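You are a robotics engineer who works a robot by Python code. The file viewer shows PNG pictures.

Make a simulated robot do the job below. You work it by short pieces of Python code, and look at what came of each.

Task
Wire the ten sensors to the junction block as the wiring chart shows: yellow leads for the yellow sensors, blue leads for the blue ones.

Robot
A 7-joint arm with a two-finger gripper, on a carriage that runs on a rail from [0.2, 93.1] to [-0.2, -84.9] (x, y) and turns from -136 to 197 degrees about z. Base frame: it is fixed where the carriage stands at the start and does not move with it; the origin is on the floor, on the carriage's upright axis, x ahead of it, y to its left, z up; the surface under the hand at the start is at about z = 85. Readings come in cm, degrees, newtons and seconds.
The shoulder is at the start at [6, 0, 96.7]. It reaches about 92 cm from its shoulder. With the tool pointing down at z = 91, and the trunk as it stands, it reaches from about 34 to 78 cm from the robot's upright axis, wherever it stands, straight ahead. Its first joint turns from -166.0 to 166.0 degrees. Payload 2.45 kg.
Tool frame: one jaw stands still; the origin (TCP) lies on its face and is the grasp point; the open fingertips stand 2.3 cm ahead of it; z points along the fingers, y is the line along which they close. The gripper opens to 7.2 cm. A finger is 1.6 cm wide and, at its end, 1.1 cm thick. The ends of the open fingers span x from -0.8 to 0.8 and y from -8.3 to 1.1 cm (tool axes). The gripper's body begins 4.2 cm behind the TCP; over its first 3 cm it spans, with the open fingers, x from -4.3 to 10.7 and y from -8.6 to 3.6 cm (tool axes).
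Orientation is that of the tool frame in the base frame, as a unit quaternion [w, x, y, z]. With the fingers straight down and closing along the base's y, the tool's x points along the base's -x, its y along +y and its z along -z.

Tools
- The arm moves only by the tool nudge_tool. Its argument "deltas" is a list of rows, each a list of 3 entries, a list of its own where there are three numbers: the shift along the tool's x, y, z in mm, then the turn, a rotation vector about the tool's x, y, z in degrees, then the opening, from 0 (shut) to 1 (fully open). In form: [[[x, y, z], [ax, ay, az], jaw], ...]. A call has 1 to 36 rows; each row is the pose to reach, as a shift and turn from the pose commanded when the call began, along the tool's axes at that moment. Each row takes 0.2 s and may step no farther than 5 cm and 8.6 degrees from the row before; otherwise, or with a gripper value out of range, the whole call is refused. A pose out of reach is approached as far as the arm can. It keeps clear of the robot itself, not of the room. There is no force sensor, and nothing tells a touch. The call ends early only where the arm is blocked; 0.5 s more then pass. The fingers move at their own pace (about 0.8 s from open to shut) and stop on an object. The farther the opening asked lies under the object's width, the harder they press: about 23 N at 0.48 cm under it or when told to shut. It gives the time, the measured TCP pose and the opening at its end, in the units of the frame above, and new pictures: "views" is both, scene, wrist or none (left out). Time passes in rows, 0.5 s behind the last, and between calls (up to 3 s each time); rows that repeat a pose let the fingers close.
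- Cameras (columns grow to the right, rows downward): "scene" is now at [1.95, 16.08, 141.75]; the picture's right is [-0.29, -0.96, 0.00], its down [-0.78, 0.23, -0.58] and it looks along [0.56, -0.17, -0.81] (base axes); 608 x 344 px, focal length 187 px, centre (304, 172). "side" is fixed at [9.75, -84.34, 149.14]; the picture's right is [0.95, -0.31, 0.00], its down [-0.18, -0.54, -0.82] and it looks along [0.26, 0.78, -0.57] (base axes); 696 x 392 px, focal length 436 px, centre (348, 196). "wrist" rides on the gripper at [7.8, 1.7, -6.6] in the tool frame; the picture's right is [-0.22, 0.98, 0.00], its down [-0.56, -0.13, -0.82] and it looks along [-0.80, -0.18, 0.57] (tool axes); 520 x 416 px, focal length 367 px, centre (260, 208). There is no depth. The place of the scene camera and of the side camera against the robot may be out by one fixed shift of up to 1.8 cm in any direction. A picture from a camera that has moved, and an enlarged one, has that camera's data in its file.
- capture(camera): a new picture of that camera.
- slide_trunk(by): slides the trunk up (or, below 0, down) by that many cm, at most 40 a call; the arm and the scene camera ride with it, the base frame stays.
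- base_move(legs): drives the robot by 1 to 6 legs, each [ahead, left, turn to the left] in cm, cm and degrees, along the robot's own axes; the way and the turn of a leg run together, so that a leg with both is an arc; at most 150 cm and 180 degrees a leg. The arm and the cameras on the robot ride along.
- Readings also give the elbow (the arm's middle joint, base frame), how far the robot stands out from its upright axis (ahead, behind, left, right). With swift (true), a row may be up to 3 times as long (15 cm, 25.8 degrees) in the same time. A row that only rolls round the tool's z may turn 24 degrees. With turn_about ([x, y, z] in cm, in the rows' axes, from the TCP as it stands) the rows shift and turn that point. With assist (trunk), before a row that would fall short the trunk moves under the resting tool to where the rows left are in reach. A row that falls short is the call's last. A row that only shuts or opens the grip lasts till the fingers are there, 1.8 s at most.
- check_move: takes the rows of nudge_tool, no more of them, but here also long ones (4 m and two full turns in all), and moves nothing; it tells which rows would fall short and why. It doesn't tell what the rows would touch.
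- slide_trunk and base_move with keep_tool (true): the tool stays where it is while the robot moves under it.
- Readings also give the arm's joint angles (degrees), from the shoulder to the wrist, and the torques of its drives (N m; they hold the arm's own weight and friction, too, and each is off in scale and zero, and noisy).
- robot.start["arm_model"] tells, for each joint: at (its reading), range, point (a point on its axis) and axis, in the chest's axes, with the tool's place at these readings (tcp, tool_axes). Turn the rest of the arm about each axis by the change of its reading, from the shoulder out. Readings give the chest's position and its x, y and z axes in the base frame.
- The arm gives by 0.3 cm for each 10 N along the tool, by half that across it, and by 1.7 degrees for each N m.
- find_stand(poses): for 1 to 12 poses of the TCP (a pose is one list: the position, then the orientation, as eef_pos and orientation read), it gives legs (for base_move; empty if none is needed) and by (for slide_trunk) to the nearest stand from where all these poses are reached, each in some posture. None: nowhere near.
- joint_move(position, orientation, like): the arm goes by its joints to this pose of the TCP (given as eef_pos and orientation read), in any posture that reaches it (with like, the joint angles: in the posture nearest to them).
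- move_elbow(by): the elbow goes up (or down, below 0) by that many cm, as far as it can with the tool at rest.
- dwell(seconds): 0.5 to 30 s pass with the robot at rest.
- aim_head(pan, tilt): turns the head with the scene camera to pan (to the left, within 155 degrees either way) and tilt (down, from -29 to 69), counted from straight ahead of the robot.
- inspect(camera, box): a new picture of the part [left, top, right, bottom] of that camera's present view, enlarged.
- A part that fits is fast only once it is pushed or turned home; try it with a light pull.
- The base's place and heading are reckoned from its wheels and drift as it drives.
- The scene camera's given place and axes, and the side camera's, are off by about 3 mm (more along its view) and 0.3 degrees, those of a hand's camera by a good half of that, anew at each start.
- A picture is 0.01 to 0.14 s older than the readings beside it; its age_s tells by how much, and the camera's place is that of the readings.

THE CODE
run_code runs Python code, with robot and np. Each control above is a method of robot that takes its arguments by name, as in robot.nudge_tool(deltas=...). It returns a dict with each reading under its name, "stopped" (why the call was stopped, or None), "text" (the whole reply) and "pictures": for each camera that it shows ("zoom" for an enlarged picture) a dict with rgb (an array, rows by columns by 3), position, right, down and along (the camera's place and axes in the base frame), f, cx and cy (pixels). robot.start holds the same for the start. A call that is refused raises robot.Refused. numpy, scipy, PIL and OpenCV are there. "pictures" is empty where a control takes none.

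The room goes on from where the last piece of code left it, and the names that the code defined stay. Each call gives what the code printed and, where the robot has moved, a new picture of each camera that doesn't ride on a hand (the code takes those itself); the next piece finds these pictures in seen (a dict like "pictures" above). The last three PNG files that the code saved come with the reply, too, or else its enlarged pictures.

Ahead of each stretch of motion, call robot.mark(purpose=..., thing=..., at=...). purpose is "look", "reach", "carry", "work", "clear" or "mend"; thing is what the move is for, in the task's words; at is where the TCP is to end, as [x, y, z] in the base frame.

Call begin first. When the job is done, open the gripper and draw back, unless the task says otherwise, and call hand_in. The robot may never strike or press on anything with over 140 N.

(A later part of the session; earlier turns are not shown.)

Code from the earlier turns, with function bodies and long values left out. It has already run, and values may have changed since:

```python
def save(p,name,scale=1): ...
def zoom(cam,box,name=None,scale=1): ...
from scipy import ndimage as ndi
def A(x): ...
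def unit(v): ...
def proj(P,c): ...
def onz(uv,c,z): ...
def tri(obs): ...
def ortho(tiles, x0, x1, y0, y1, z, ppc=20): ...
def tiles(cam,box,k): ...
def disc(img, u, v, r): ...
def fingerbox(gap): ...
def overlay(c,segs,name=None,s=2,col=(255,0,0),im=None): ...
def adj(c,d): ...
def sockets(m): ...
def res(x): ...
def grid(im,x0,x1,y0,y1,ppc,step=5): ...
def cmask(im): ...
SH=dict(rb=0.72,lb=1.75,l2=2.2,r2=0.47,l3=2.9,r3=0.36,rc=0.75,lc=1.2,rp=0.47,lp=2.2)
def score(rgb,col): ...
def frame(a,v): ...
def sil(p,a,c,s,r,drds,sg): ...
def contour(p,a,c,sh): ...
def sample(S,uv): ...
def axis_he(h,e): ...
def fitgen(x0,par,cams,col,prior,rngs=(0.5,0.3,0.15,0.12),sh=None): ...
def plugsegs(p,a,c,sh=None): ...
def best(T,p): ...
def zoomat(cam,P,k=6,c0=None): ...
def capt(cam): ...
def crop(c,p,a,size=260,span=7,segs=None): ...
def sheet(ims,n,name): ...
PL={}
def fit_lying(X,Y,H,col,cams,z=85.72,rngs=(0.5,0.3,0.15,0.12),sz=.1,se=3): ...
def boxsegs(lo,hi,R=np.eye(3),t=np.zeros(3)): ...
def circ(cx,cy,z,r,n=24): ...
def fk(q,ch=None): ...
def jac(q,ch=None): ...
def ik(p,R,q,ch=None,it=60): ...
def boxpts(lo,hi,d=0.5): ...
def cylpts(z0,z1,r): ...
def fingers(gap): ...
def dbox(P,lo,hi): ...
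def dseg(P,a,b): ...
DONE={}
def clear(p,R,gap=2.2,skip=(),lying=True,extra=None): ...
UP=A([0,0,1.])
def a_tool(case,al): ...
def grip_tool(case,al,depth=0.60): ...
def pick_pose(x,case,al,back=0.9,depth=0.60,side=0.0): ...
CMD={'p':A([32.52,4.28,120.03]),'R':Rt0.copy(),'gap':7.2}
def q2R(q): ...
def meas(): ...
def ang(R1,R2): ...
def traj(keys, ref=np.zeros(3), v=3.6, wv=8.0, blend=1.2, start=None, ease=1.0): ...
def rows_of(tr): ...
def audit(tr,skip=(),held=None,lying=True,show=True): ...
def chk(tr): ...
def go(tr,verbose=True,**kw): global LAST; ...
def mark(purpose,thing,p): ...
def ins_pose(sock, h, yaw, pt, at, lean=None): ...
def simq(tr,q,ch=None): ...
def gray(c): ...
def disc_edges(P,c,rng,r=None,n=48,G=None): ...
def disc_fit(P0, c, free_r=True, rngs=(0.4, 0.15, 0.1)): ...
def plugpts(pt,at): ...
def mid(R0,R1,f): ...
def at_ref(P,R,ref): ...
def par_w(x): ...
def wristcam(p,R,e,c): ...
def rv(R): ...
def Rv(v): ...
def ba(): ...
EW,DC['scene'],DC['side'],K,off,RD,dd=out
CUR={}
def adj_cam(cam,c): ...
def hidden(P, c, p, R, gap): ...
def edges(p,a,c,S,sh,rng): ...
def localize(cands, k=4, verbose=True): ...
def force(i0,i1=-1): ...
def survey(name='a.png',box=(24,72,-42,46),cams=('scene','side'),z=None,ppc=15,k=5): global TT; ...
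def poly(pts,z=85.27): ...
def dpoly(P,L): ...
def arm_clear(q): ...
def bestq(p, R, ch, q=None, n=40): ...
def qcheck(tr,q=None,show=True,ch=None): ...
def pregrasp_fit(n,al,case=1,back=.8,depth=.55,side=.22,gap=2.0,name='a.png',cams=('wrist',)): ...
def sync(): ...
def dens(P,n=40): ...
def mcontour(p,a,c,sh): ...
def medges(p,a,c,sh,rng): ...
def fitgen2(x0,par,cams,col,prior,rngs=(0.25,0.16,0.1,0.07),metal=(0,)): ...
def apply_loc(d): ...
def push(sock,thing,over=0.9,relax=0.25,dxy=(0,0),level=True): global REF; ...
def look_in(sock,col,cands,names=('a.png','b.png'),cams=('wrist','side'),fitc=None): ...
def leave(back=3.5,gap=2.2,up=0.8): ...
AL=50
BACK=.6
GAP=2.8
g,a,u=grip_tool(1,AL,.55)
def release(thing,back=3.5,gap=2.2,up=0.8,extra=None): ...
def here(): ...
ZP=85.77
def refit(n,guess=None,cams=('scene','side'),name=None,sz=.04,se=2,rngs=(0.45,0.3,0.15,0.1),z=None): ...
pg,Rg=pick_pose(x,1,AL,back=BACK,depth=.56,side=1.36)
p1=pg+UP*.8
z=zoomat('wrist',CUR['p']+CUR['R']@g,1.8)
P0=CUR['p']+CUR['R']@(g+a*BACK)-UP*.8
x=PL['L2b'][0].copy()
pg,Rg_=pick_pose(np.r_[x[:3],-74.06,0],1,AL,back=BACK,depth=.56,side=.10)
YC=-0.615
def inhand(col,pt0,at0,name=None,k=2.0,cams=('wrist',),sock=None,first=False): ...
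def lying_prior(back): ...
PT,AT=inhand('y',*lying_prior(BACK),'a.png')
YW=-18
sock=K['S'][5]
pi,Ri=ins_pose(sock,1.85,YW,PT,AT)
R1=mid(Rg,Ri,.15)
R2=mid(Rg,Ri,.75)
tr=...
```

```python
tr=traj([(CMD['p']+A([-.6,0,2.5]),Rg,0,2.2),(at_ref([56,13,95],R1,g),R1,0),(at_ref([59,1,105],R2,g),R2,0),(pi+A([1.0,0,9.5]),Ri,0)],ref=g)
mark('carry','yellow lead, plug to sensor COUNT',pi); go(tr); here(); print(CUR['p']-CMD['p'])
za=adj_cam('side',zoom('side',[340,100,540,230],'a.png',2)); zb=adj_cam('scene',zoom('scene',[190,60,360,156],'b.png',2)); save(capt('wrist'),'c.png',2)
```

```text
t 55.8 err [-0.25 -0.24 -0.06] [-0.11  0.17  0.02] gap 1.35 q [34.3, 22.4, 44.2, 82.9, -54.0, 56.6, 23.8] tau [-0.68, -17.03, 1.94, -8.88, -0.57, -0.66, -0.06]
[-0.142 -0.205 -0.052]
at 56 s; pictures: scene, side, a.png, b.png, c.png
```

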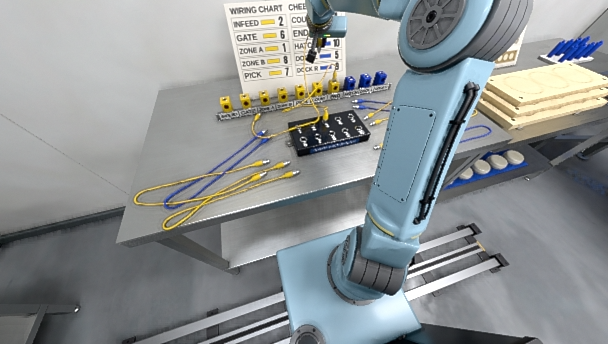

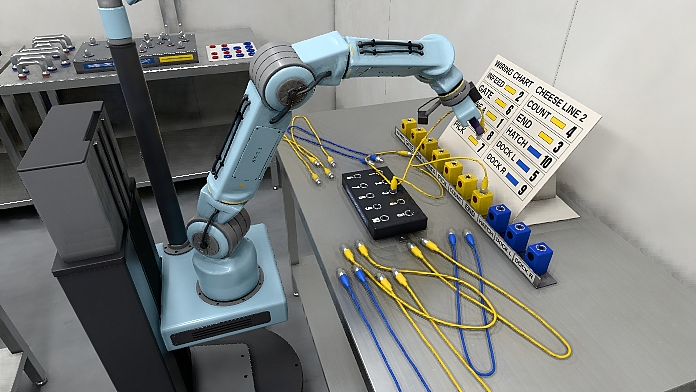

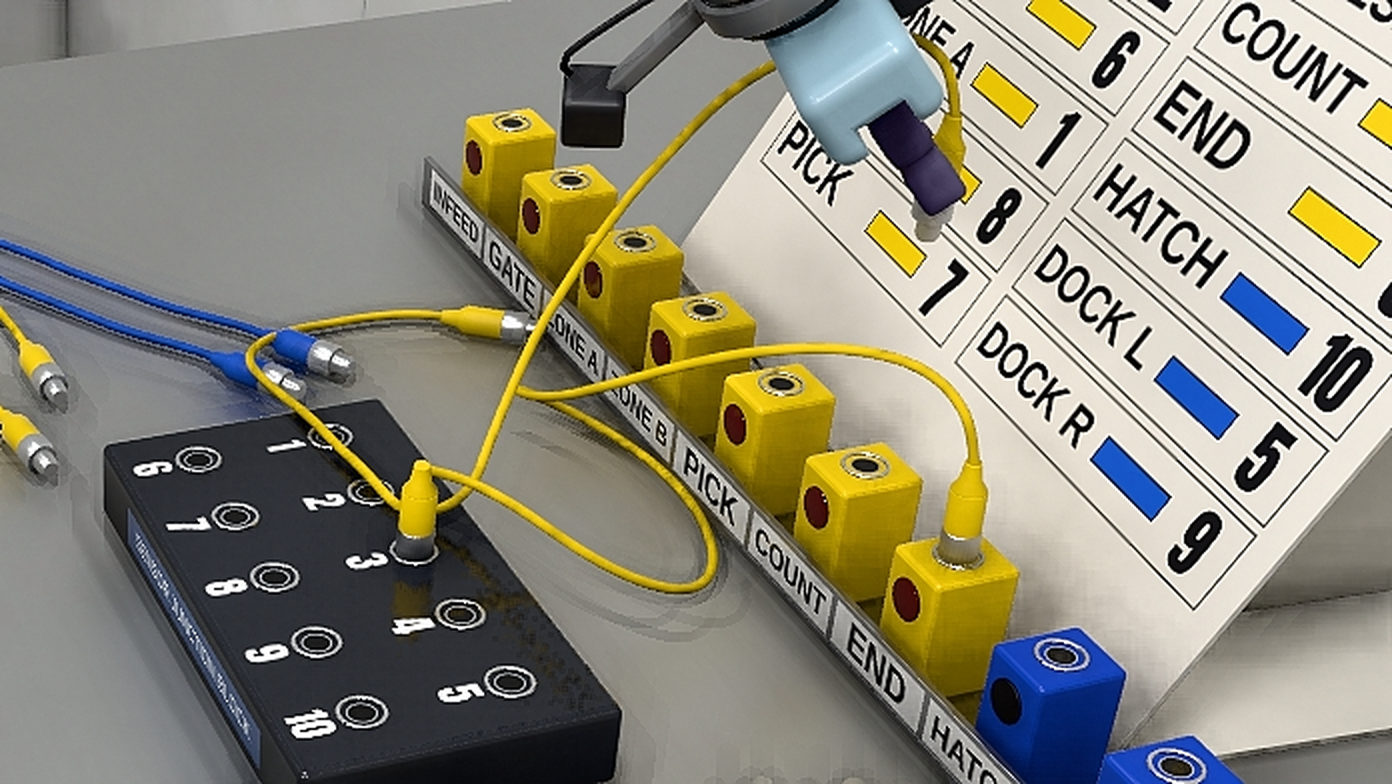

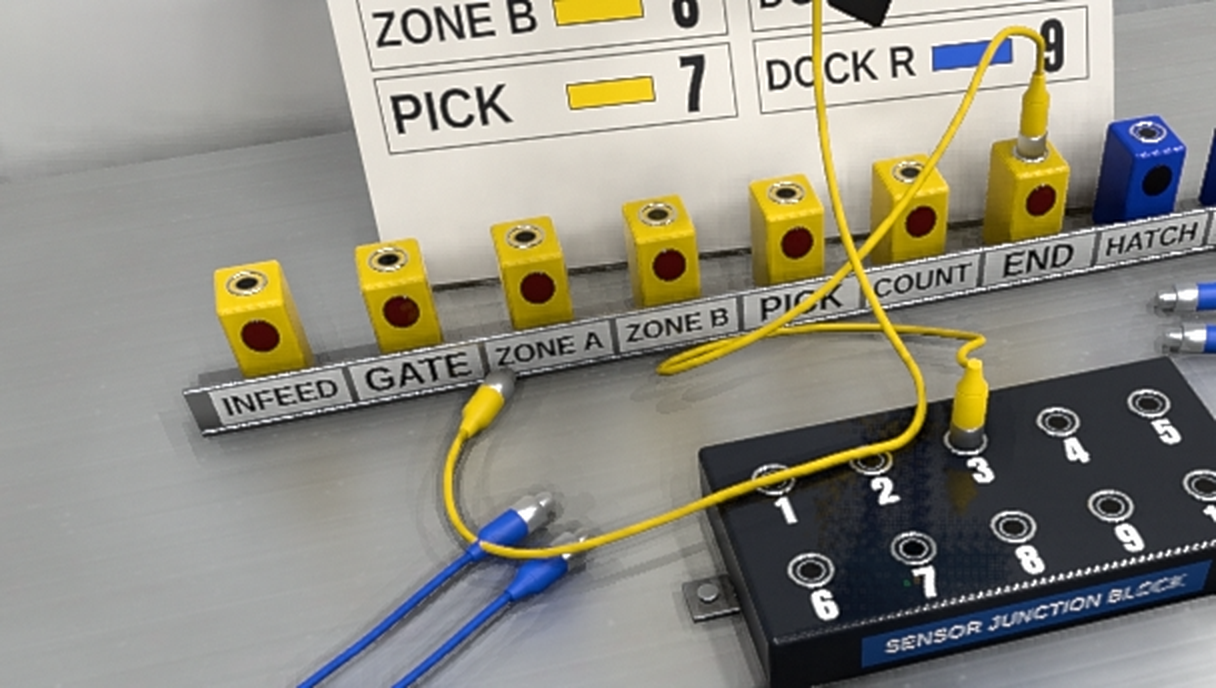

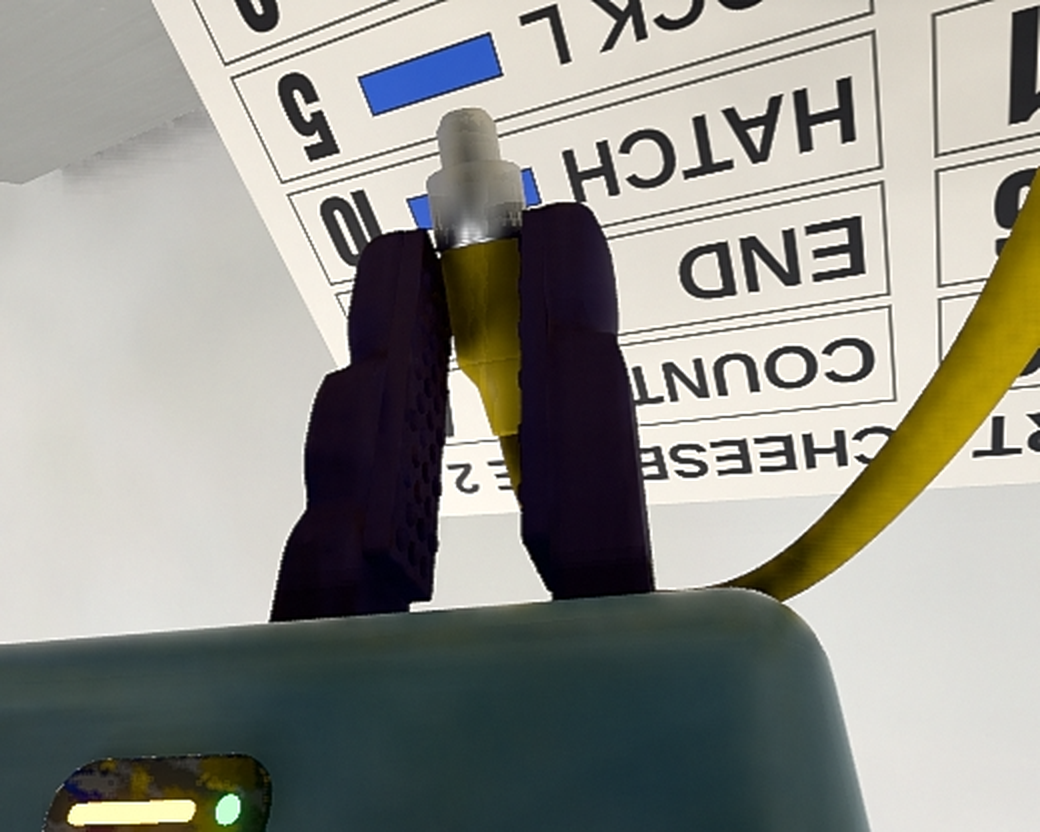

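```python
def align(sock,col,cands,cams=('wrist','side')):
    global PT,AT
    here(); e0=CUR['p']-CMD['p']; d,O=localize(cands); apply_loc(d); print('reading-cmd',e0,'true-cmd',CUR['p']-CMD['p'])
    PT,AT=inhand(col,PT,AT,'a.png',cams=cams,sock=sock); return O
sync(); pi,Ri=ins_pose(sock,1.85,YW,PT,AT)
go(traj([(pi+A([.3,0,3]),Ri,0,2.8),(pi,Ri,0,1.6)],ref=g,blend=.9))
O=align(sock,'y',[('S',i) for i in (4,5,7,8)]); save(capt('wrist'),'b.png',2); zoom('side',[340,100,540,230],'c.png',2);
```

```text
t 57.5 err [-0.13 -0.06 -0.11] [-0.12  0.32  0.14] gap 1.35 q [32.7, 23.8, 39.8, 97.2, -59.7, 40.7, 41.3] tau [0.06, -17.99, 1.99, -8.49, -0.54, -0.69, -0.06]
   S 5 [-0.169  0.096] 0.527 48
  shift [ 0.068 -0.04   0.048 -0.005 -0.009 -0.   ] n 1 chi2 0.6
reading-cmd [-0.038 -0.077 -0.062] true-cmd [ 0.03  -0.117 -0.012]
in hand [ 0.039 -0.644  2.311] axial,depth,lat [-0.013 -0.032 -0.029] tilt [-1.023 -0.54 ] [26, 13, 35] 0.4 ('tip-socket', array([-0.049, -0.1  ,  0.929]), 'lean', array([-1.301, -0.129]))
at 57 s; pictures: scene, side, a.png, b.png, c.png
```

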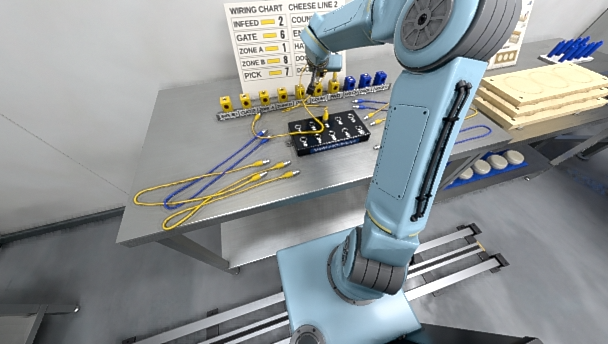

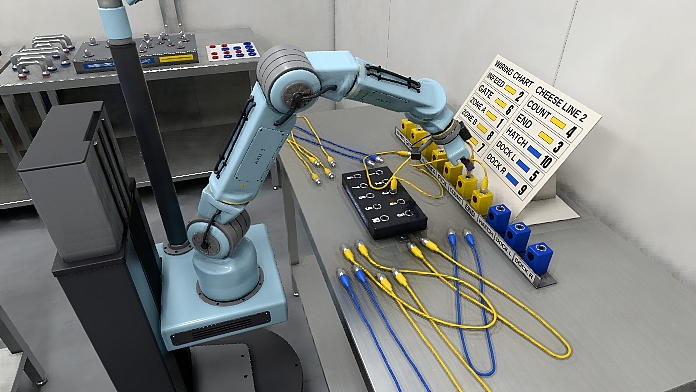

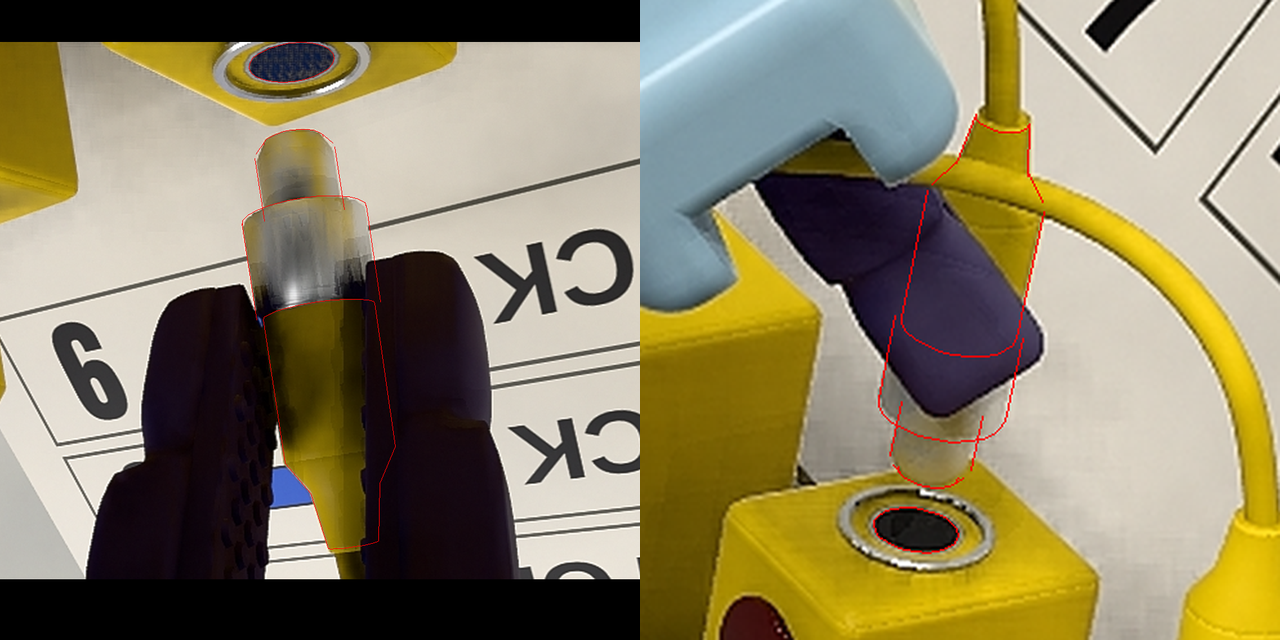

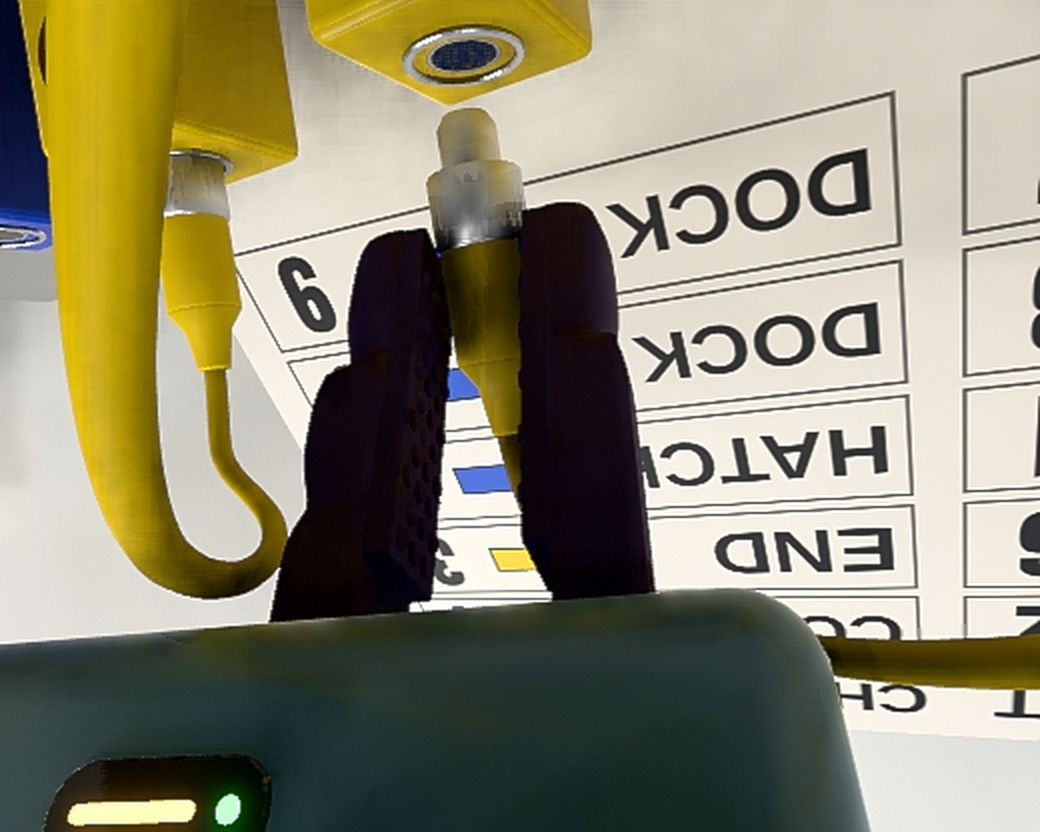

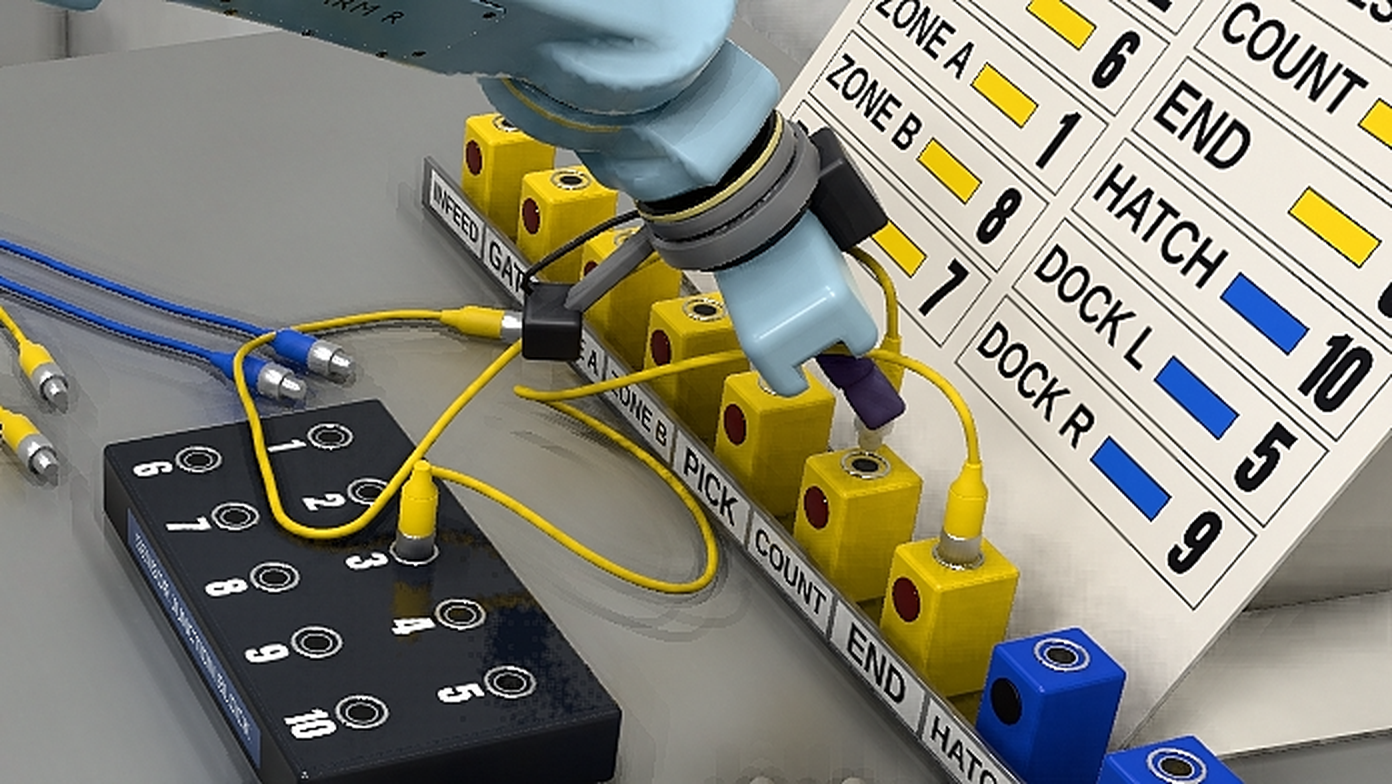

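```python
push(sock,'push the plug into sensor COUNT',level=False,dxy=(-.02,0))
look_in(sock,'y',[('S',i) for i in (7,8)]);
```

```text
seated clearance {'body': (5.36, 'END'), 'cam': (4.77, 'block'), 'wrist': (9.36, 'S4'), 'fing': (0.68, 'S5')}
t 59.8 err [-0.05  0.    0.14] [-0.13 -0.41  0.18] gap 1.35 q [32.1, 24.6, 39.0, 99.5, -63.4, 37.8, 47.0] tau [-1.76, -15.3, 3.77, -5.96, 0.31, -0.15, -0.04]
force [ 3.138 -3.723  4.297]
n sockets 0 true-cmd [0.083 0.049 0.178] edges [24, 17] 0.25 in hand moved [-0.003 -0.027 -0.002] tilt [-0.732 -0.741] collar-socket [ 0.071  0.129 -0.048]
at 60 s; pictures: scene, side, a.png
```

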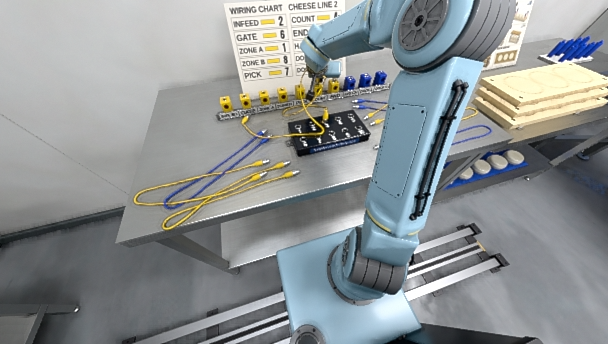

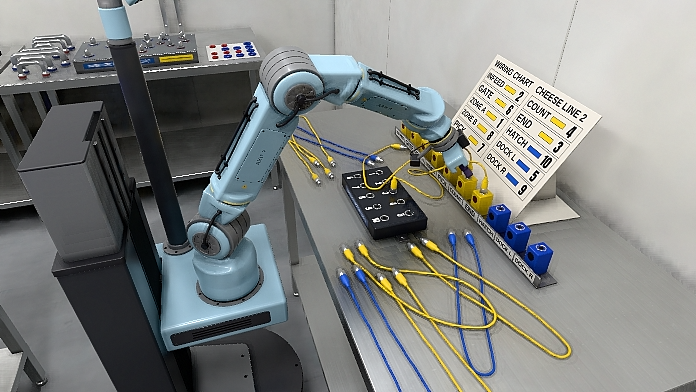

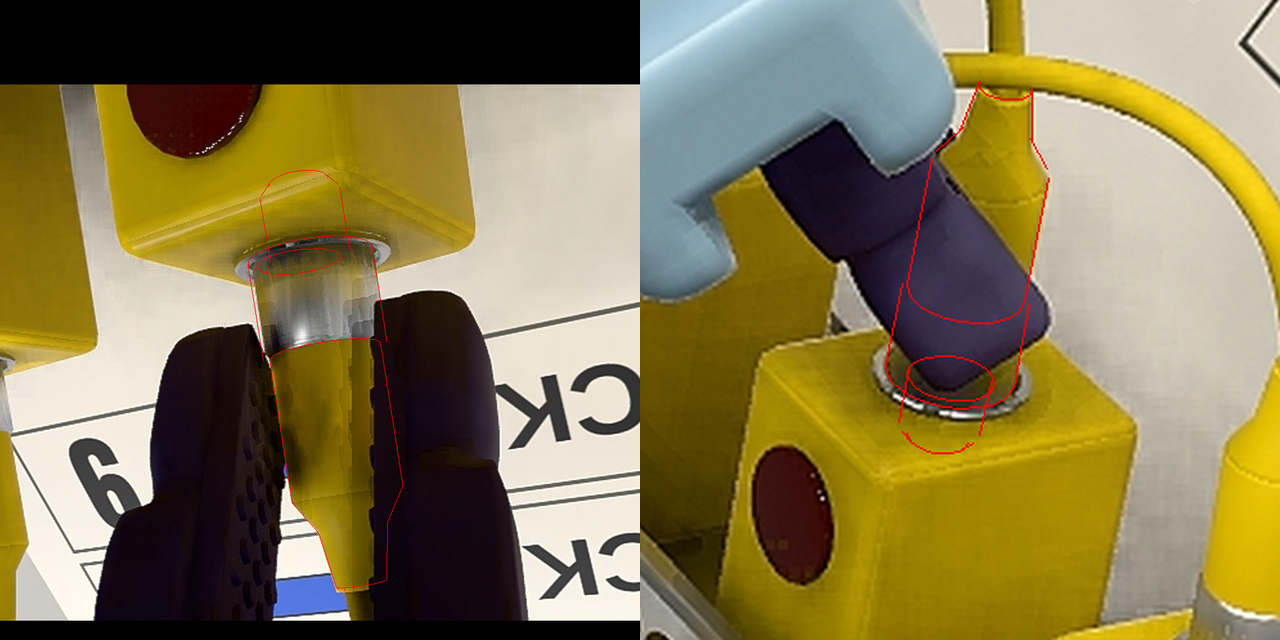

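```python
DONE['COUNT']=sock
release('yellow lead, plug in sensor COUNT',back=4,up=3); here()
survey('a.png',(42,66,4,28),ppc=26); zoom('side',[340,100,540,230],'c.png',2);
```

```text
t 62.2 err [ 0.09  0.21 -0.23] [0.02 0.3  0.07] gap 2.23 q [35.6, 19.0, 43.7, 96.8, -54.8, 45.1, 35.7] tau [-0.85, -15.17, 2.24, -9.02, -0.39, -0.63, -0.12]
at 62 s; pictures: scene, side, a.png, c.png
```

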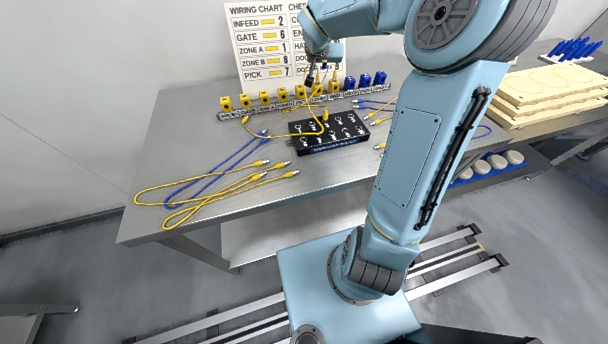

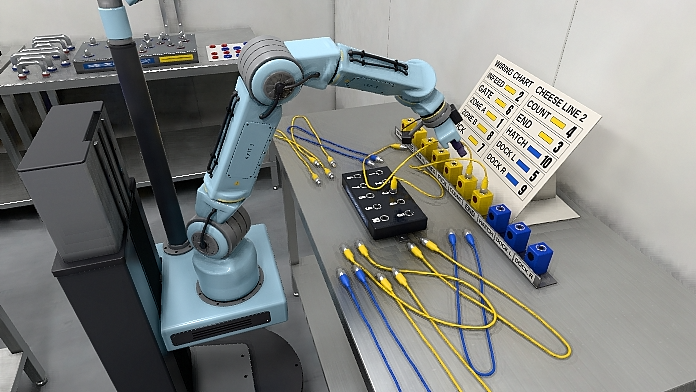

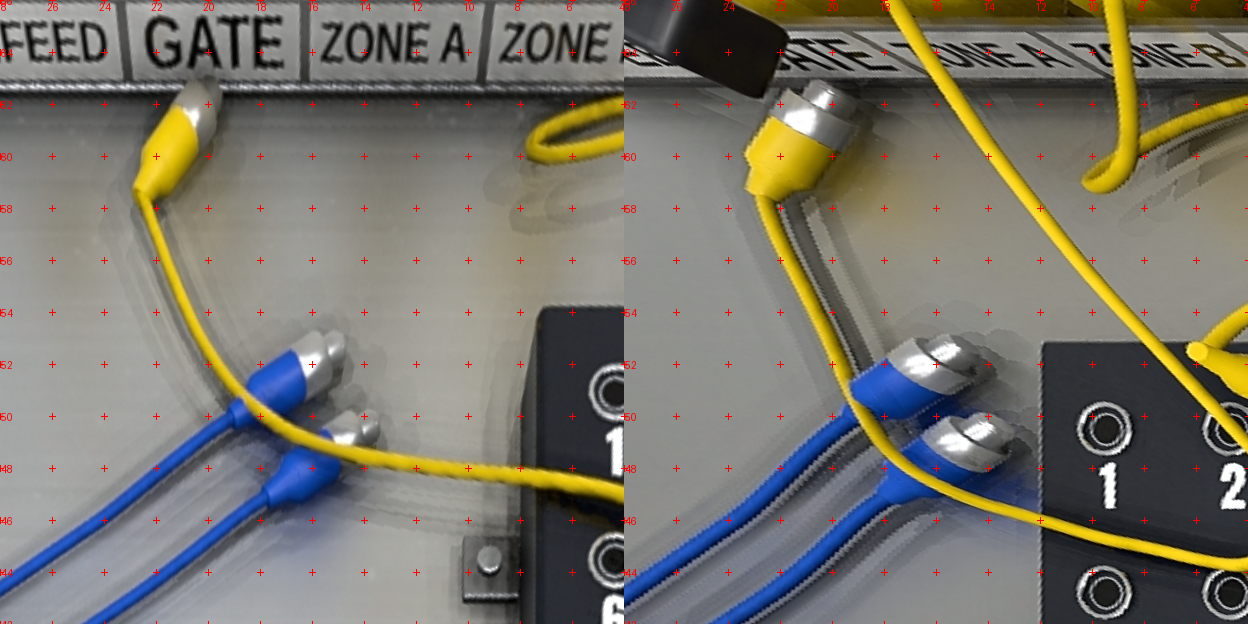

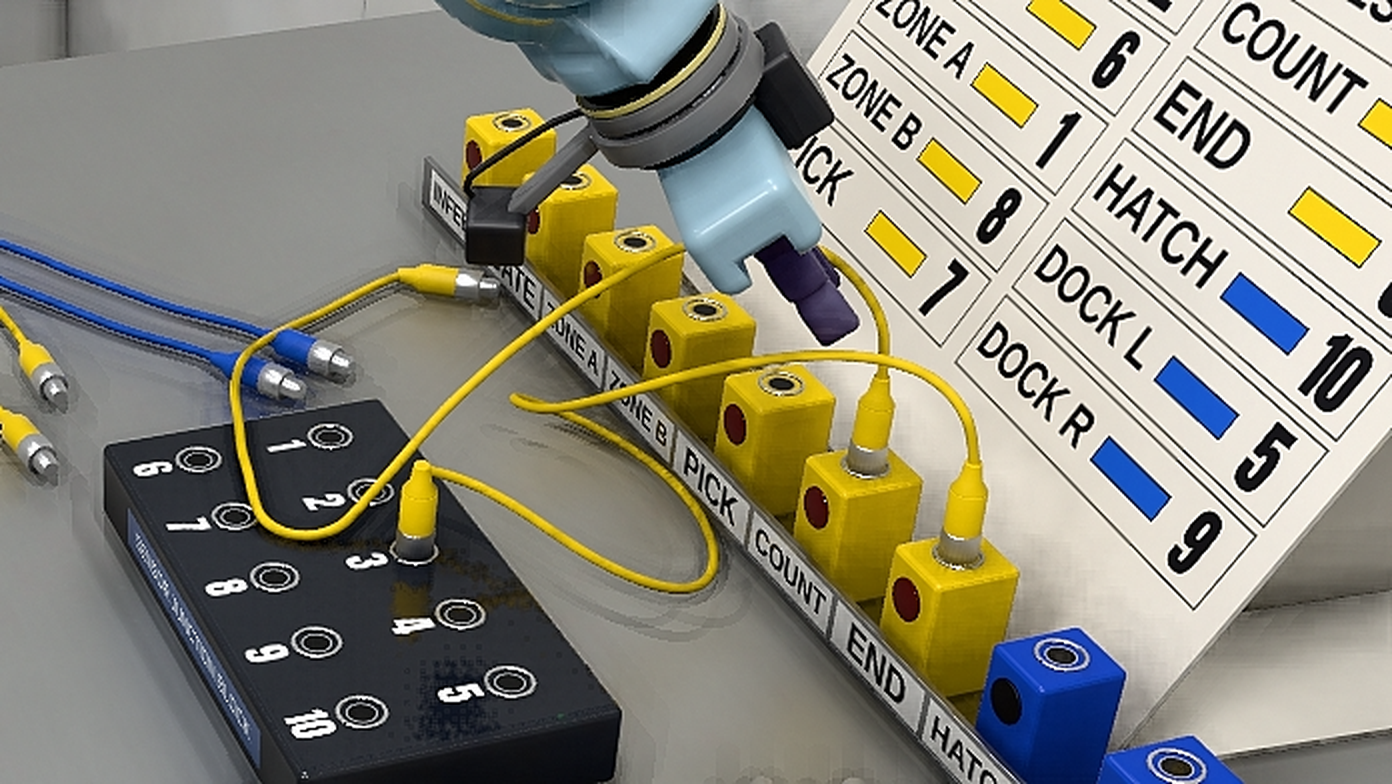

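```python
ims=refit('L2a',(60.7,20.7,-37),name='a.png'); save(capt('wrist'),'b.png',2)
for al in (50,45):
  for back in (.6,.9):
    p,R=pick_pose(PL['L2a'][0],1,al,back=back,depth=.56,side=.2); print(al,back,clear(p,R,2.0,skip=('L2a',)))
AL=50;BACK=.8;GAP=2.0; g,a,u=grip_tool(1,AL,.56); sync()
pg,Rg=pick_pose(PL['L2a'][0],1,AL,back=BACK,depth=.56,side=.2); pre=pg+UP*2.6+Rg[:,1]*.6
R1=mid(CMD['R'],Rg,.1); R2=mid(CMD['R'],Rg,.65)
tr=traj([(at_ref([60,-5,105],R1,g),R1,GAP),(at_ref([56,13,102],R2,g),R2,GAP),(pre+UP*3.5+A([-1.5,1,0]),Rg,GAP),(pre,Rg,GAP,2.2)],ref=g); audit(tr); qcheck(tr);
```

```text
L2a [ 60.879  20.991  85.789 -32.933  -0.586] [44, 46] 0.19 moved [-0.406  3.463  0.035 37.562  0.846]
50 0.6 {'body': (1.97, 'table'), 'cam': (7.49, 'S1'), 'wrist': (4.91, 'table'), 'fing': (0.64, 'rail')}
50 0.9 {'body': (1.97, 'table'), 'cam': (7.63, 'S1'), 'wrist': (4.91, 'table'), 'fing': (0.9, 'rail')}
45 0.6 {'body': (2.1, 'S0'), 'cam': (7.02, 'S1'), 'wrist': (5.74, 'table'), 'fing': (0.64, 'rail')}
45 0.9 {'body': (2.39, 'S0'), 'cam': (7.14, 'S1'), 'wrist': (5.74, 'table'), 'fing': (0.89, 'rail')}
26 rows, max step [3.  7.8] {'body': (3.97, 'S0', 25), 'cam': (7.82, '3', 0), 'wrist': (7.51, 'table', 25), 'fing': (1.37, 'L2a', 25)}
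end q [  -4.   34.   45.  101. -107.   84.  -86.] margin [124.  84.  93.  46.  57.  77.  83.] dq [ 3.  3.  3.  1.  3.  4. 11.] ikerr 0.01 min|q6| 46.0 arm clear 8.8 elbow [ 31.   4. 117.]
at 62 s; pictures: a.png, b.png
```

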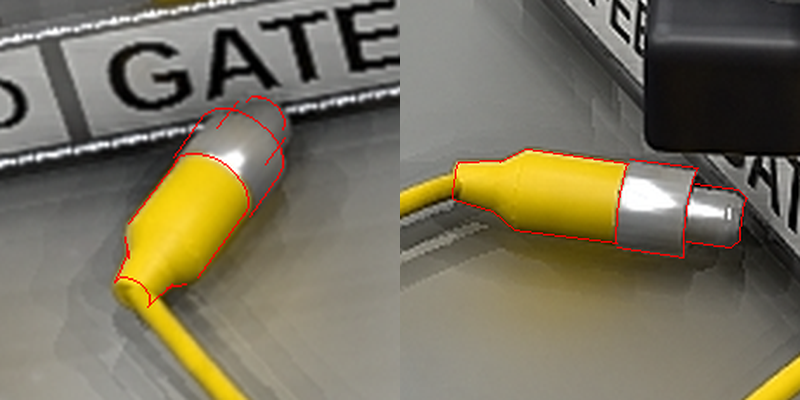

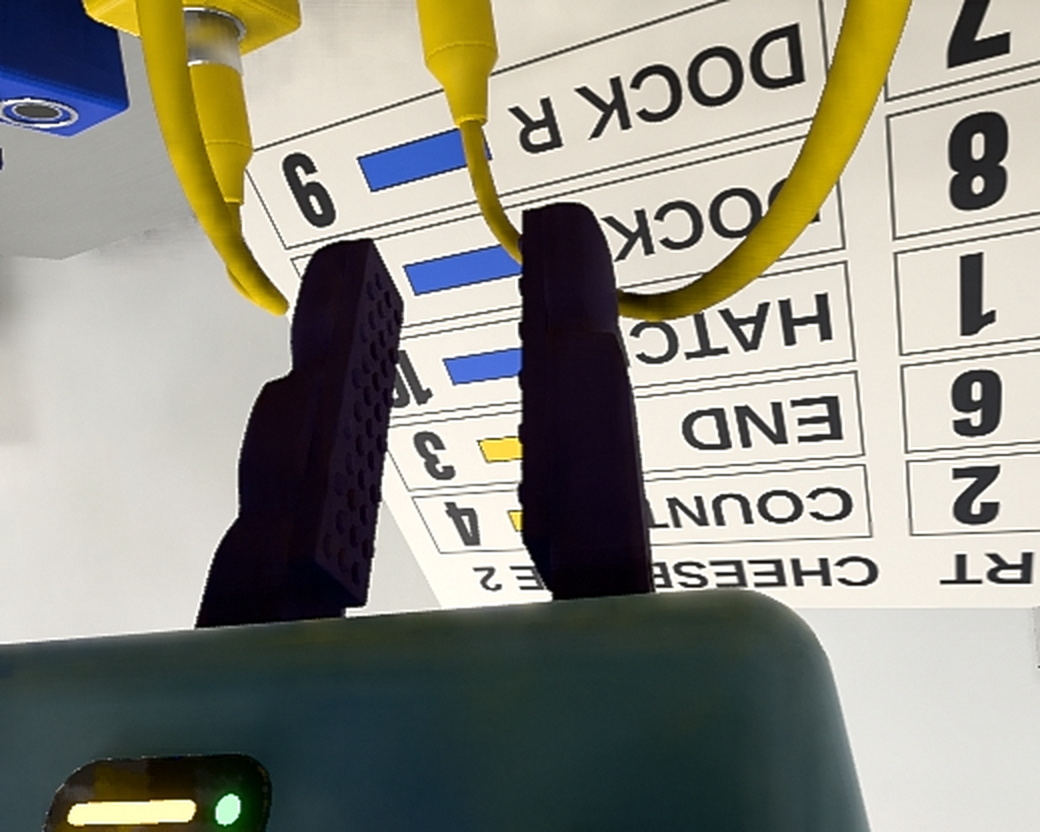

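```python
mark('reach','yellow lead of COUNT, second plug',pg); go(tr)
def pregrasp(n,al,back,depth=.56,side=.16,gap=2.0,case=1,cams=('wrist',),guess=None,z=None):
    here(); print('reading-cmd',CUR['p']-CMD['p']); sync()
    ims=refit(n,guess,cams=cams,z=z); x=PL[n][0].copy(); x[2]=z or ZP
    p,R=pick_pose(x,case,al,back=back,depth=depth,side=side); cw=capt('wrist')
    im=overlay(cw,plugsegs(x[:3],axis_he(x[3],x[4]),cw)); overlay(cw,fingerbox(gap)@R.T+p,'a.png',col=(0,255,0),im=im)
    print('to go',p-CUR['p'],'turn',round(ang(R,CMD['R']),1),clear(p,R,gap,skip=(n,)))
    return p,R
pg,Rg=pregrasp('L2a',AL,BACK)
```

```text
t 68.0 err [-0.09  0.   -0.05] [ 0.17  0.08 -0.09] gap 2.02 q [-3.9, 33.8, 44.4, 101.8, -106.1, 83.5, -85.4] tau [-0.01, -19.51, 3.39, -7.16, -0.8, -0.2, 0.15]
reading-cmd [-0.017  0.008 -0.016]
L2a [ 60.801  21.049  85.766 -34.641  -0.649] [44, 42] 0.32 moved [-0.078  0.058 -0.023 -1.708 -0.063]
to go [ 0.298  0.649 -2.603] turn 1.7 {'body': (1.95, 'table'), 'cam': (7.61, 'S1'), 'wrist': (4.89, 'table'), 'fing': (0.82, 'rail')}
at 68 s; pictures: scene, side, a.png
```

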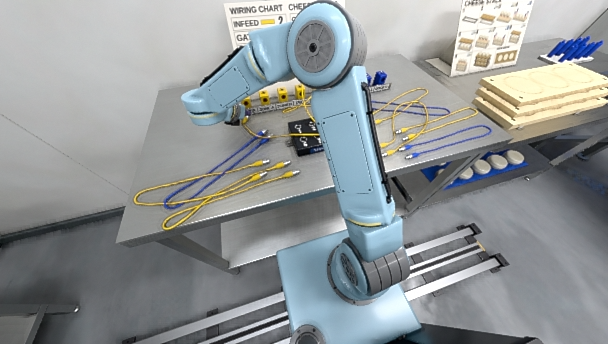

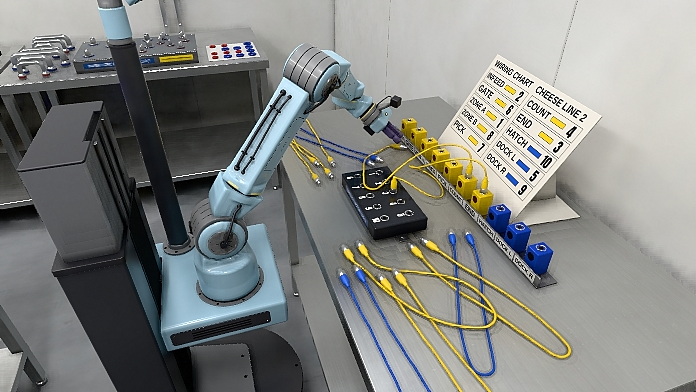

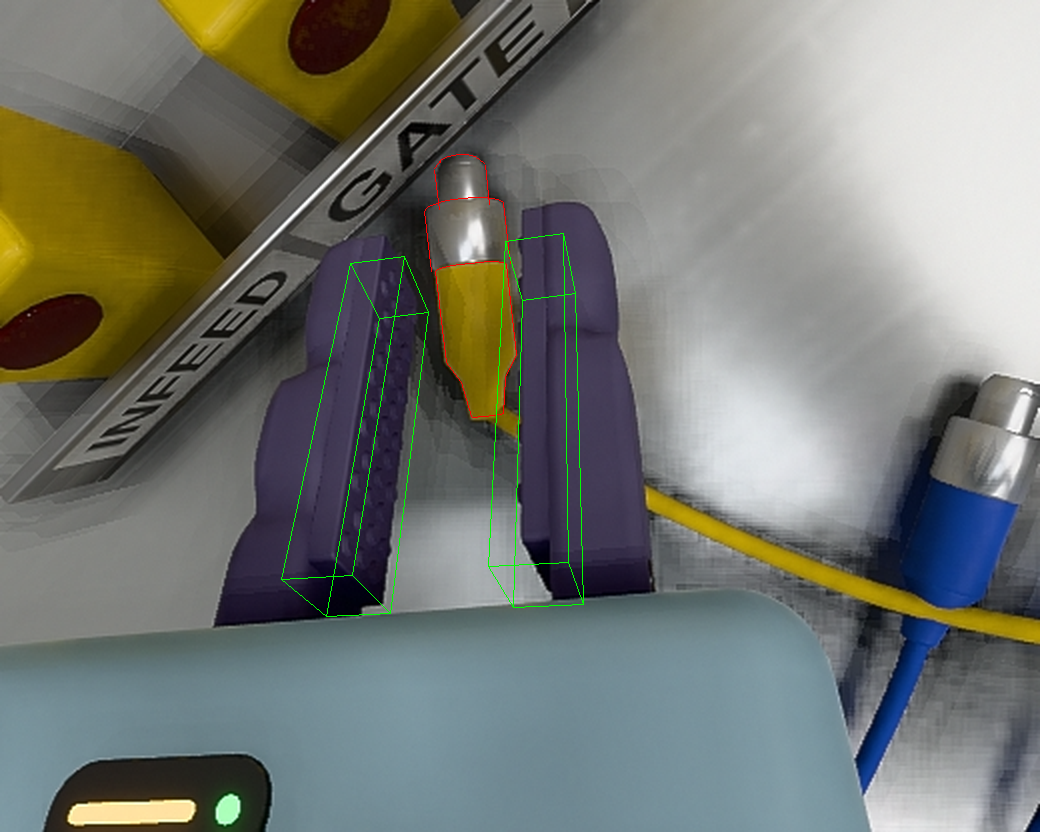

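```python
def grasp(pg,Rg,col,back,gap=2.0):
    global PT,AT
    go(traj([(pg+UP*1.3,Rg,gap,1.3),(pg,Rg,gap,.8)],blend=.5)+[(pg,Rg,gap),(pg,Rg,0)]); here(); print('reading-cmd',CUR['p']-CMD['p'])
    PT,AT=inhand(col,*lying_prior(back),'a.png'); sync()
grasp(pg,Rg,'y',BACK); PL.pop('L2a'); sock=K['B'][3]
for YW in (-30,-20,0,25,35):
    pi,Ri=ins_pose(sock,1.85,YW,PT,AT); print(YW,clear(pi-UP*1.85+Ri[:,1]*.32,Ri,2.2))
    R1=mid(Rg,Ri,.1); R2=mid(Rg,Ri,.35); R3=mid(Rg,Ri,.75)
    tr=traj([(CMD['p']+A([-1,.6,2.5]),Rg,0,2.2),(at_ref([57,27,96],R1,g),R1,0),(at_ref([55,41,109],R2,g),R2,0),(at_ref([55,16,108],R3,g),R3,0),(at_ref([54,-5,106],Ri,g),Ri,0),(pi+A([1.5,0,3.5]),Ri,0),(pi,Ri,0,1.8)],ref=g); print(len(tr)); qcheck(tr)
```

```text
t 69.9 err [-0.25 -0.01  0.03] [-0.08  0.11  0.19] gap 1.37 q [-5.8, 37.1, 43.5, 101.6, -108.8, 86.0, -82.7] tau [-0.19, -20.3, 3.45, -6.87, -0.72, -0.04, 0.09]
reading-cmd [-0.17  -0.027  0.118]
in hand [ 0.092 -0.642  2.669] axial,depth,lat [ 0.142  0.009 -0.027] tilt [-0.399  0.566] [30, 38] 0.48 
-30 {'body': (2.87, '3'), 'cam': (2.05, 'block'), 'wrist': (6.85, '3'), 'fing': (0.87, '3')}
32
end q [ 69.  -3.  64. 130. -48.  24.  55.] margin [95. 74. 81. 17. 49. 29. 87.] dq [ 9.  4.  6. 14.  7.  8. 14.] ikerr 0.01 min|q6| 24.0 arm clear 8.3 elbow [  9.   1. 125.]
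-20 {'body': (3.37, '3'), 'cam': (2.3, 'block'), 'wrist': (7.3, '3'), 'fing': (0.97, 'block')}
32
end q [ 71.  -5.  61. 131. -16.  15.  17.] margin [93. 75. 78. 16. 52. 31. 86.] dq [10.  4.  6. 14. 10.  8. 14.] ikerr 0.01 min|q6| 15.0 arm clear 8.3 elbow [  9.   3. 125.]
0 {'body': (4.38, '3'), 'cam': (3.15, 'block'), 'wrist': (7.46, 'block'), 'fing': (0.97, 'block')}
31
end q [112.  13. 106. 131. -28.  17.   6.] margin [52. 76. 38. 16. 56. 35. 82.] dq [19.  5. 13. 13. 12.  8. 15.] ikerr 0.01 min|q6| 17.0 arm clear 8.3 elbow [  6.  -9. 124.]
25 {'body': (5.29, 'block'), 'cam': (2.83, 'block'), 'wrist': (7.46, 'block'), 'fing': (0.97, 'block')}
30
end q [101.  31.  99. 127. -31.  29. -24.] margin [63. 77. 45. 20. 56. 37. 74.] dq [12.  5.  8. 13.  8.  8. 15.] ikerr 0.01 min|q6| 29.0 arm clear 8.3 elbow [  6. -21. 120.]
35 {'body': (5.29, 'block'), 'cam': (2.33, 'block'), 'wrist': (7.46, 'block'), 'fing': (0.97, 'block')}
30
end q [ 98.  36.  98. 124. -29.  36. -38.] margin [66. 76. 46. 23. 56. 37. 70.] dq [12.  5.  8. 13.  8.  8. 15.] ikerr 0.01 min|q6| 36.0 arm clear 8.3 elbow [  7. -24. 118.]
at 70 s; pictures: scene, side, a.png
```

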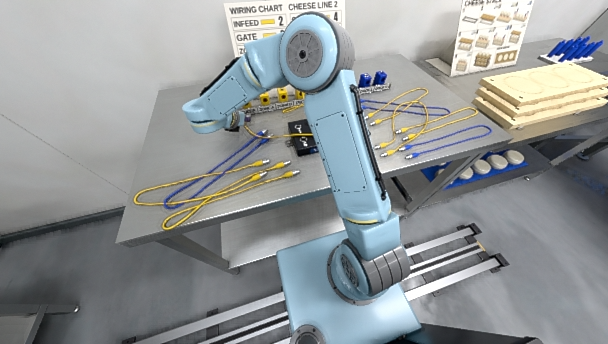

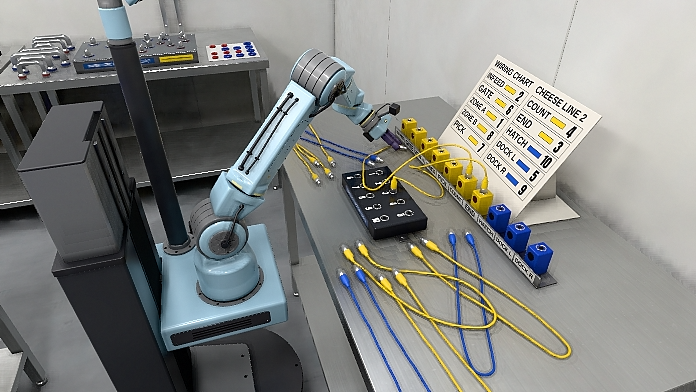

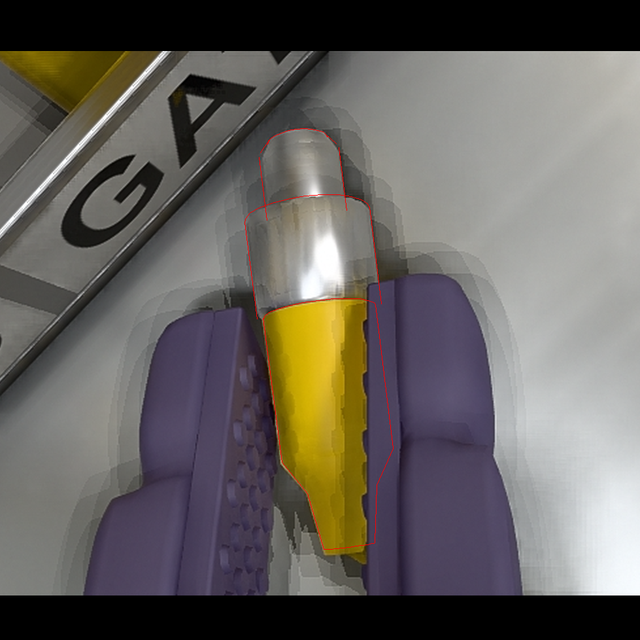

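```python
YW=-33; pi,Ri=ins_pose(sock,1.85,YW,PT,AT); print(clear(pi-UP*1.85+Ri[:,1]*.32,Ri,2.2))
R1=mid(Rg,Ri,.1); R2=mid(Rg,Ri,.35); R3=mid(Rg,Ri,.65)
tr=traj([(CMD['p']+A([-1,.6,2.5]),Rg,0,2.2),(at_ref([57,27,96],R1,g),R1,0),(at_ref([55,41,108],R2,g),R2,0),(at_ref([56,16,106],R3,g),R3,0),(at_ref([54,-5,101],Ri,g),Ri,0)],ref=g); audit(tr); qcheck(tr); chk(tr)
mark('carry','yellow lead of COUNT, plug to socket 4',pi); go(tr)
zoom('side',[320,100,540,250],'a.png',2); zoom('scene',[190,60,400,180],'b.png',2);
```

```text
{'body': (2.72, '3'), 'cam': (2.02, 'block'), 'wrist': (6.73, '3'), 'fing': (0.75, '3')}
27 rows, max step [3.5 7.9] {'body': (2.33, 'table', 0), 'cam': (8.08, 'S1', 0), 'wrist': (5.27, 'table', 0), 'fing': (1.43, 'rail', 0)}
end q [ 54.   7.  63. 109. -59.  53.  52.] margin [110.  74.  83.  36.  49.  31.  87.] dq [ 8.  4.  6. 13.  4.  7. 13.] ikerr 0.01 min|q6| 53.0 arm clear 8.3 elbow [ 13.  -3. 125.]
every row is in reach
t 75.7 err [-0.08 -0.24 -0.07] [-0.05 -0.11 -0.3 ] gap 1.37 q [51.4, 5.9, 59.6, 109.2, -57.1, 51.4, 51.2] tau [-0.37, -8.1, 0.55, -9.16, -0.57, -0.43, -0.15]
at 76 s; pictures: scene, side, a.png, b.png
```

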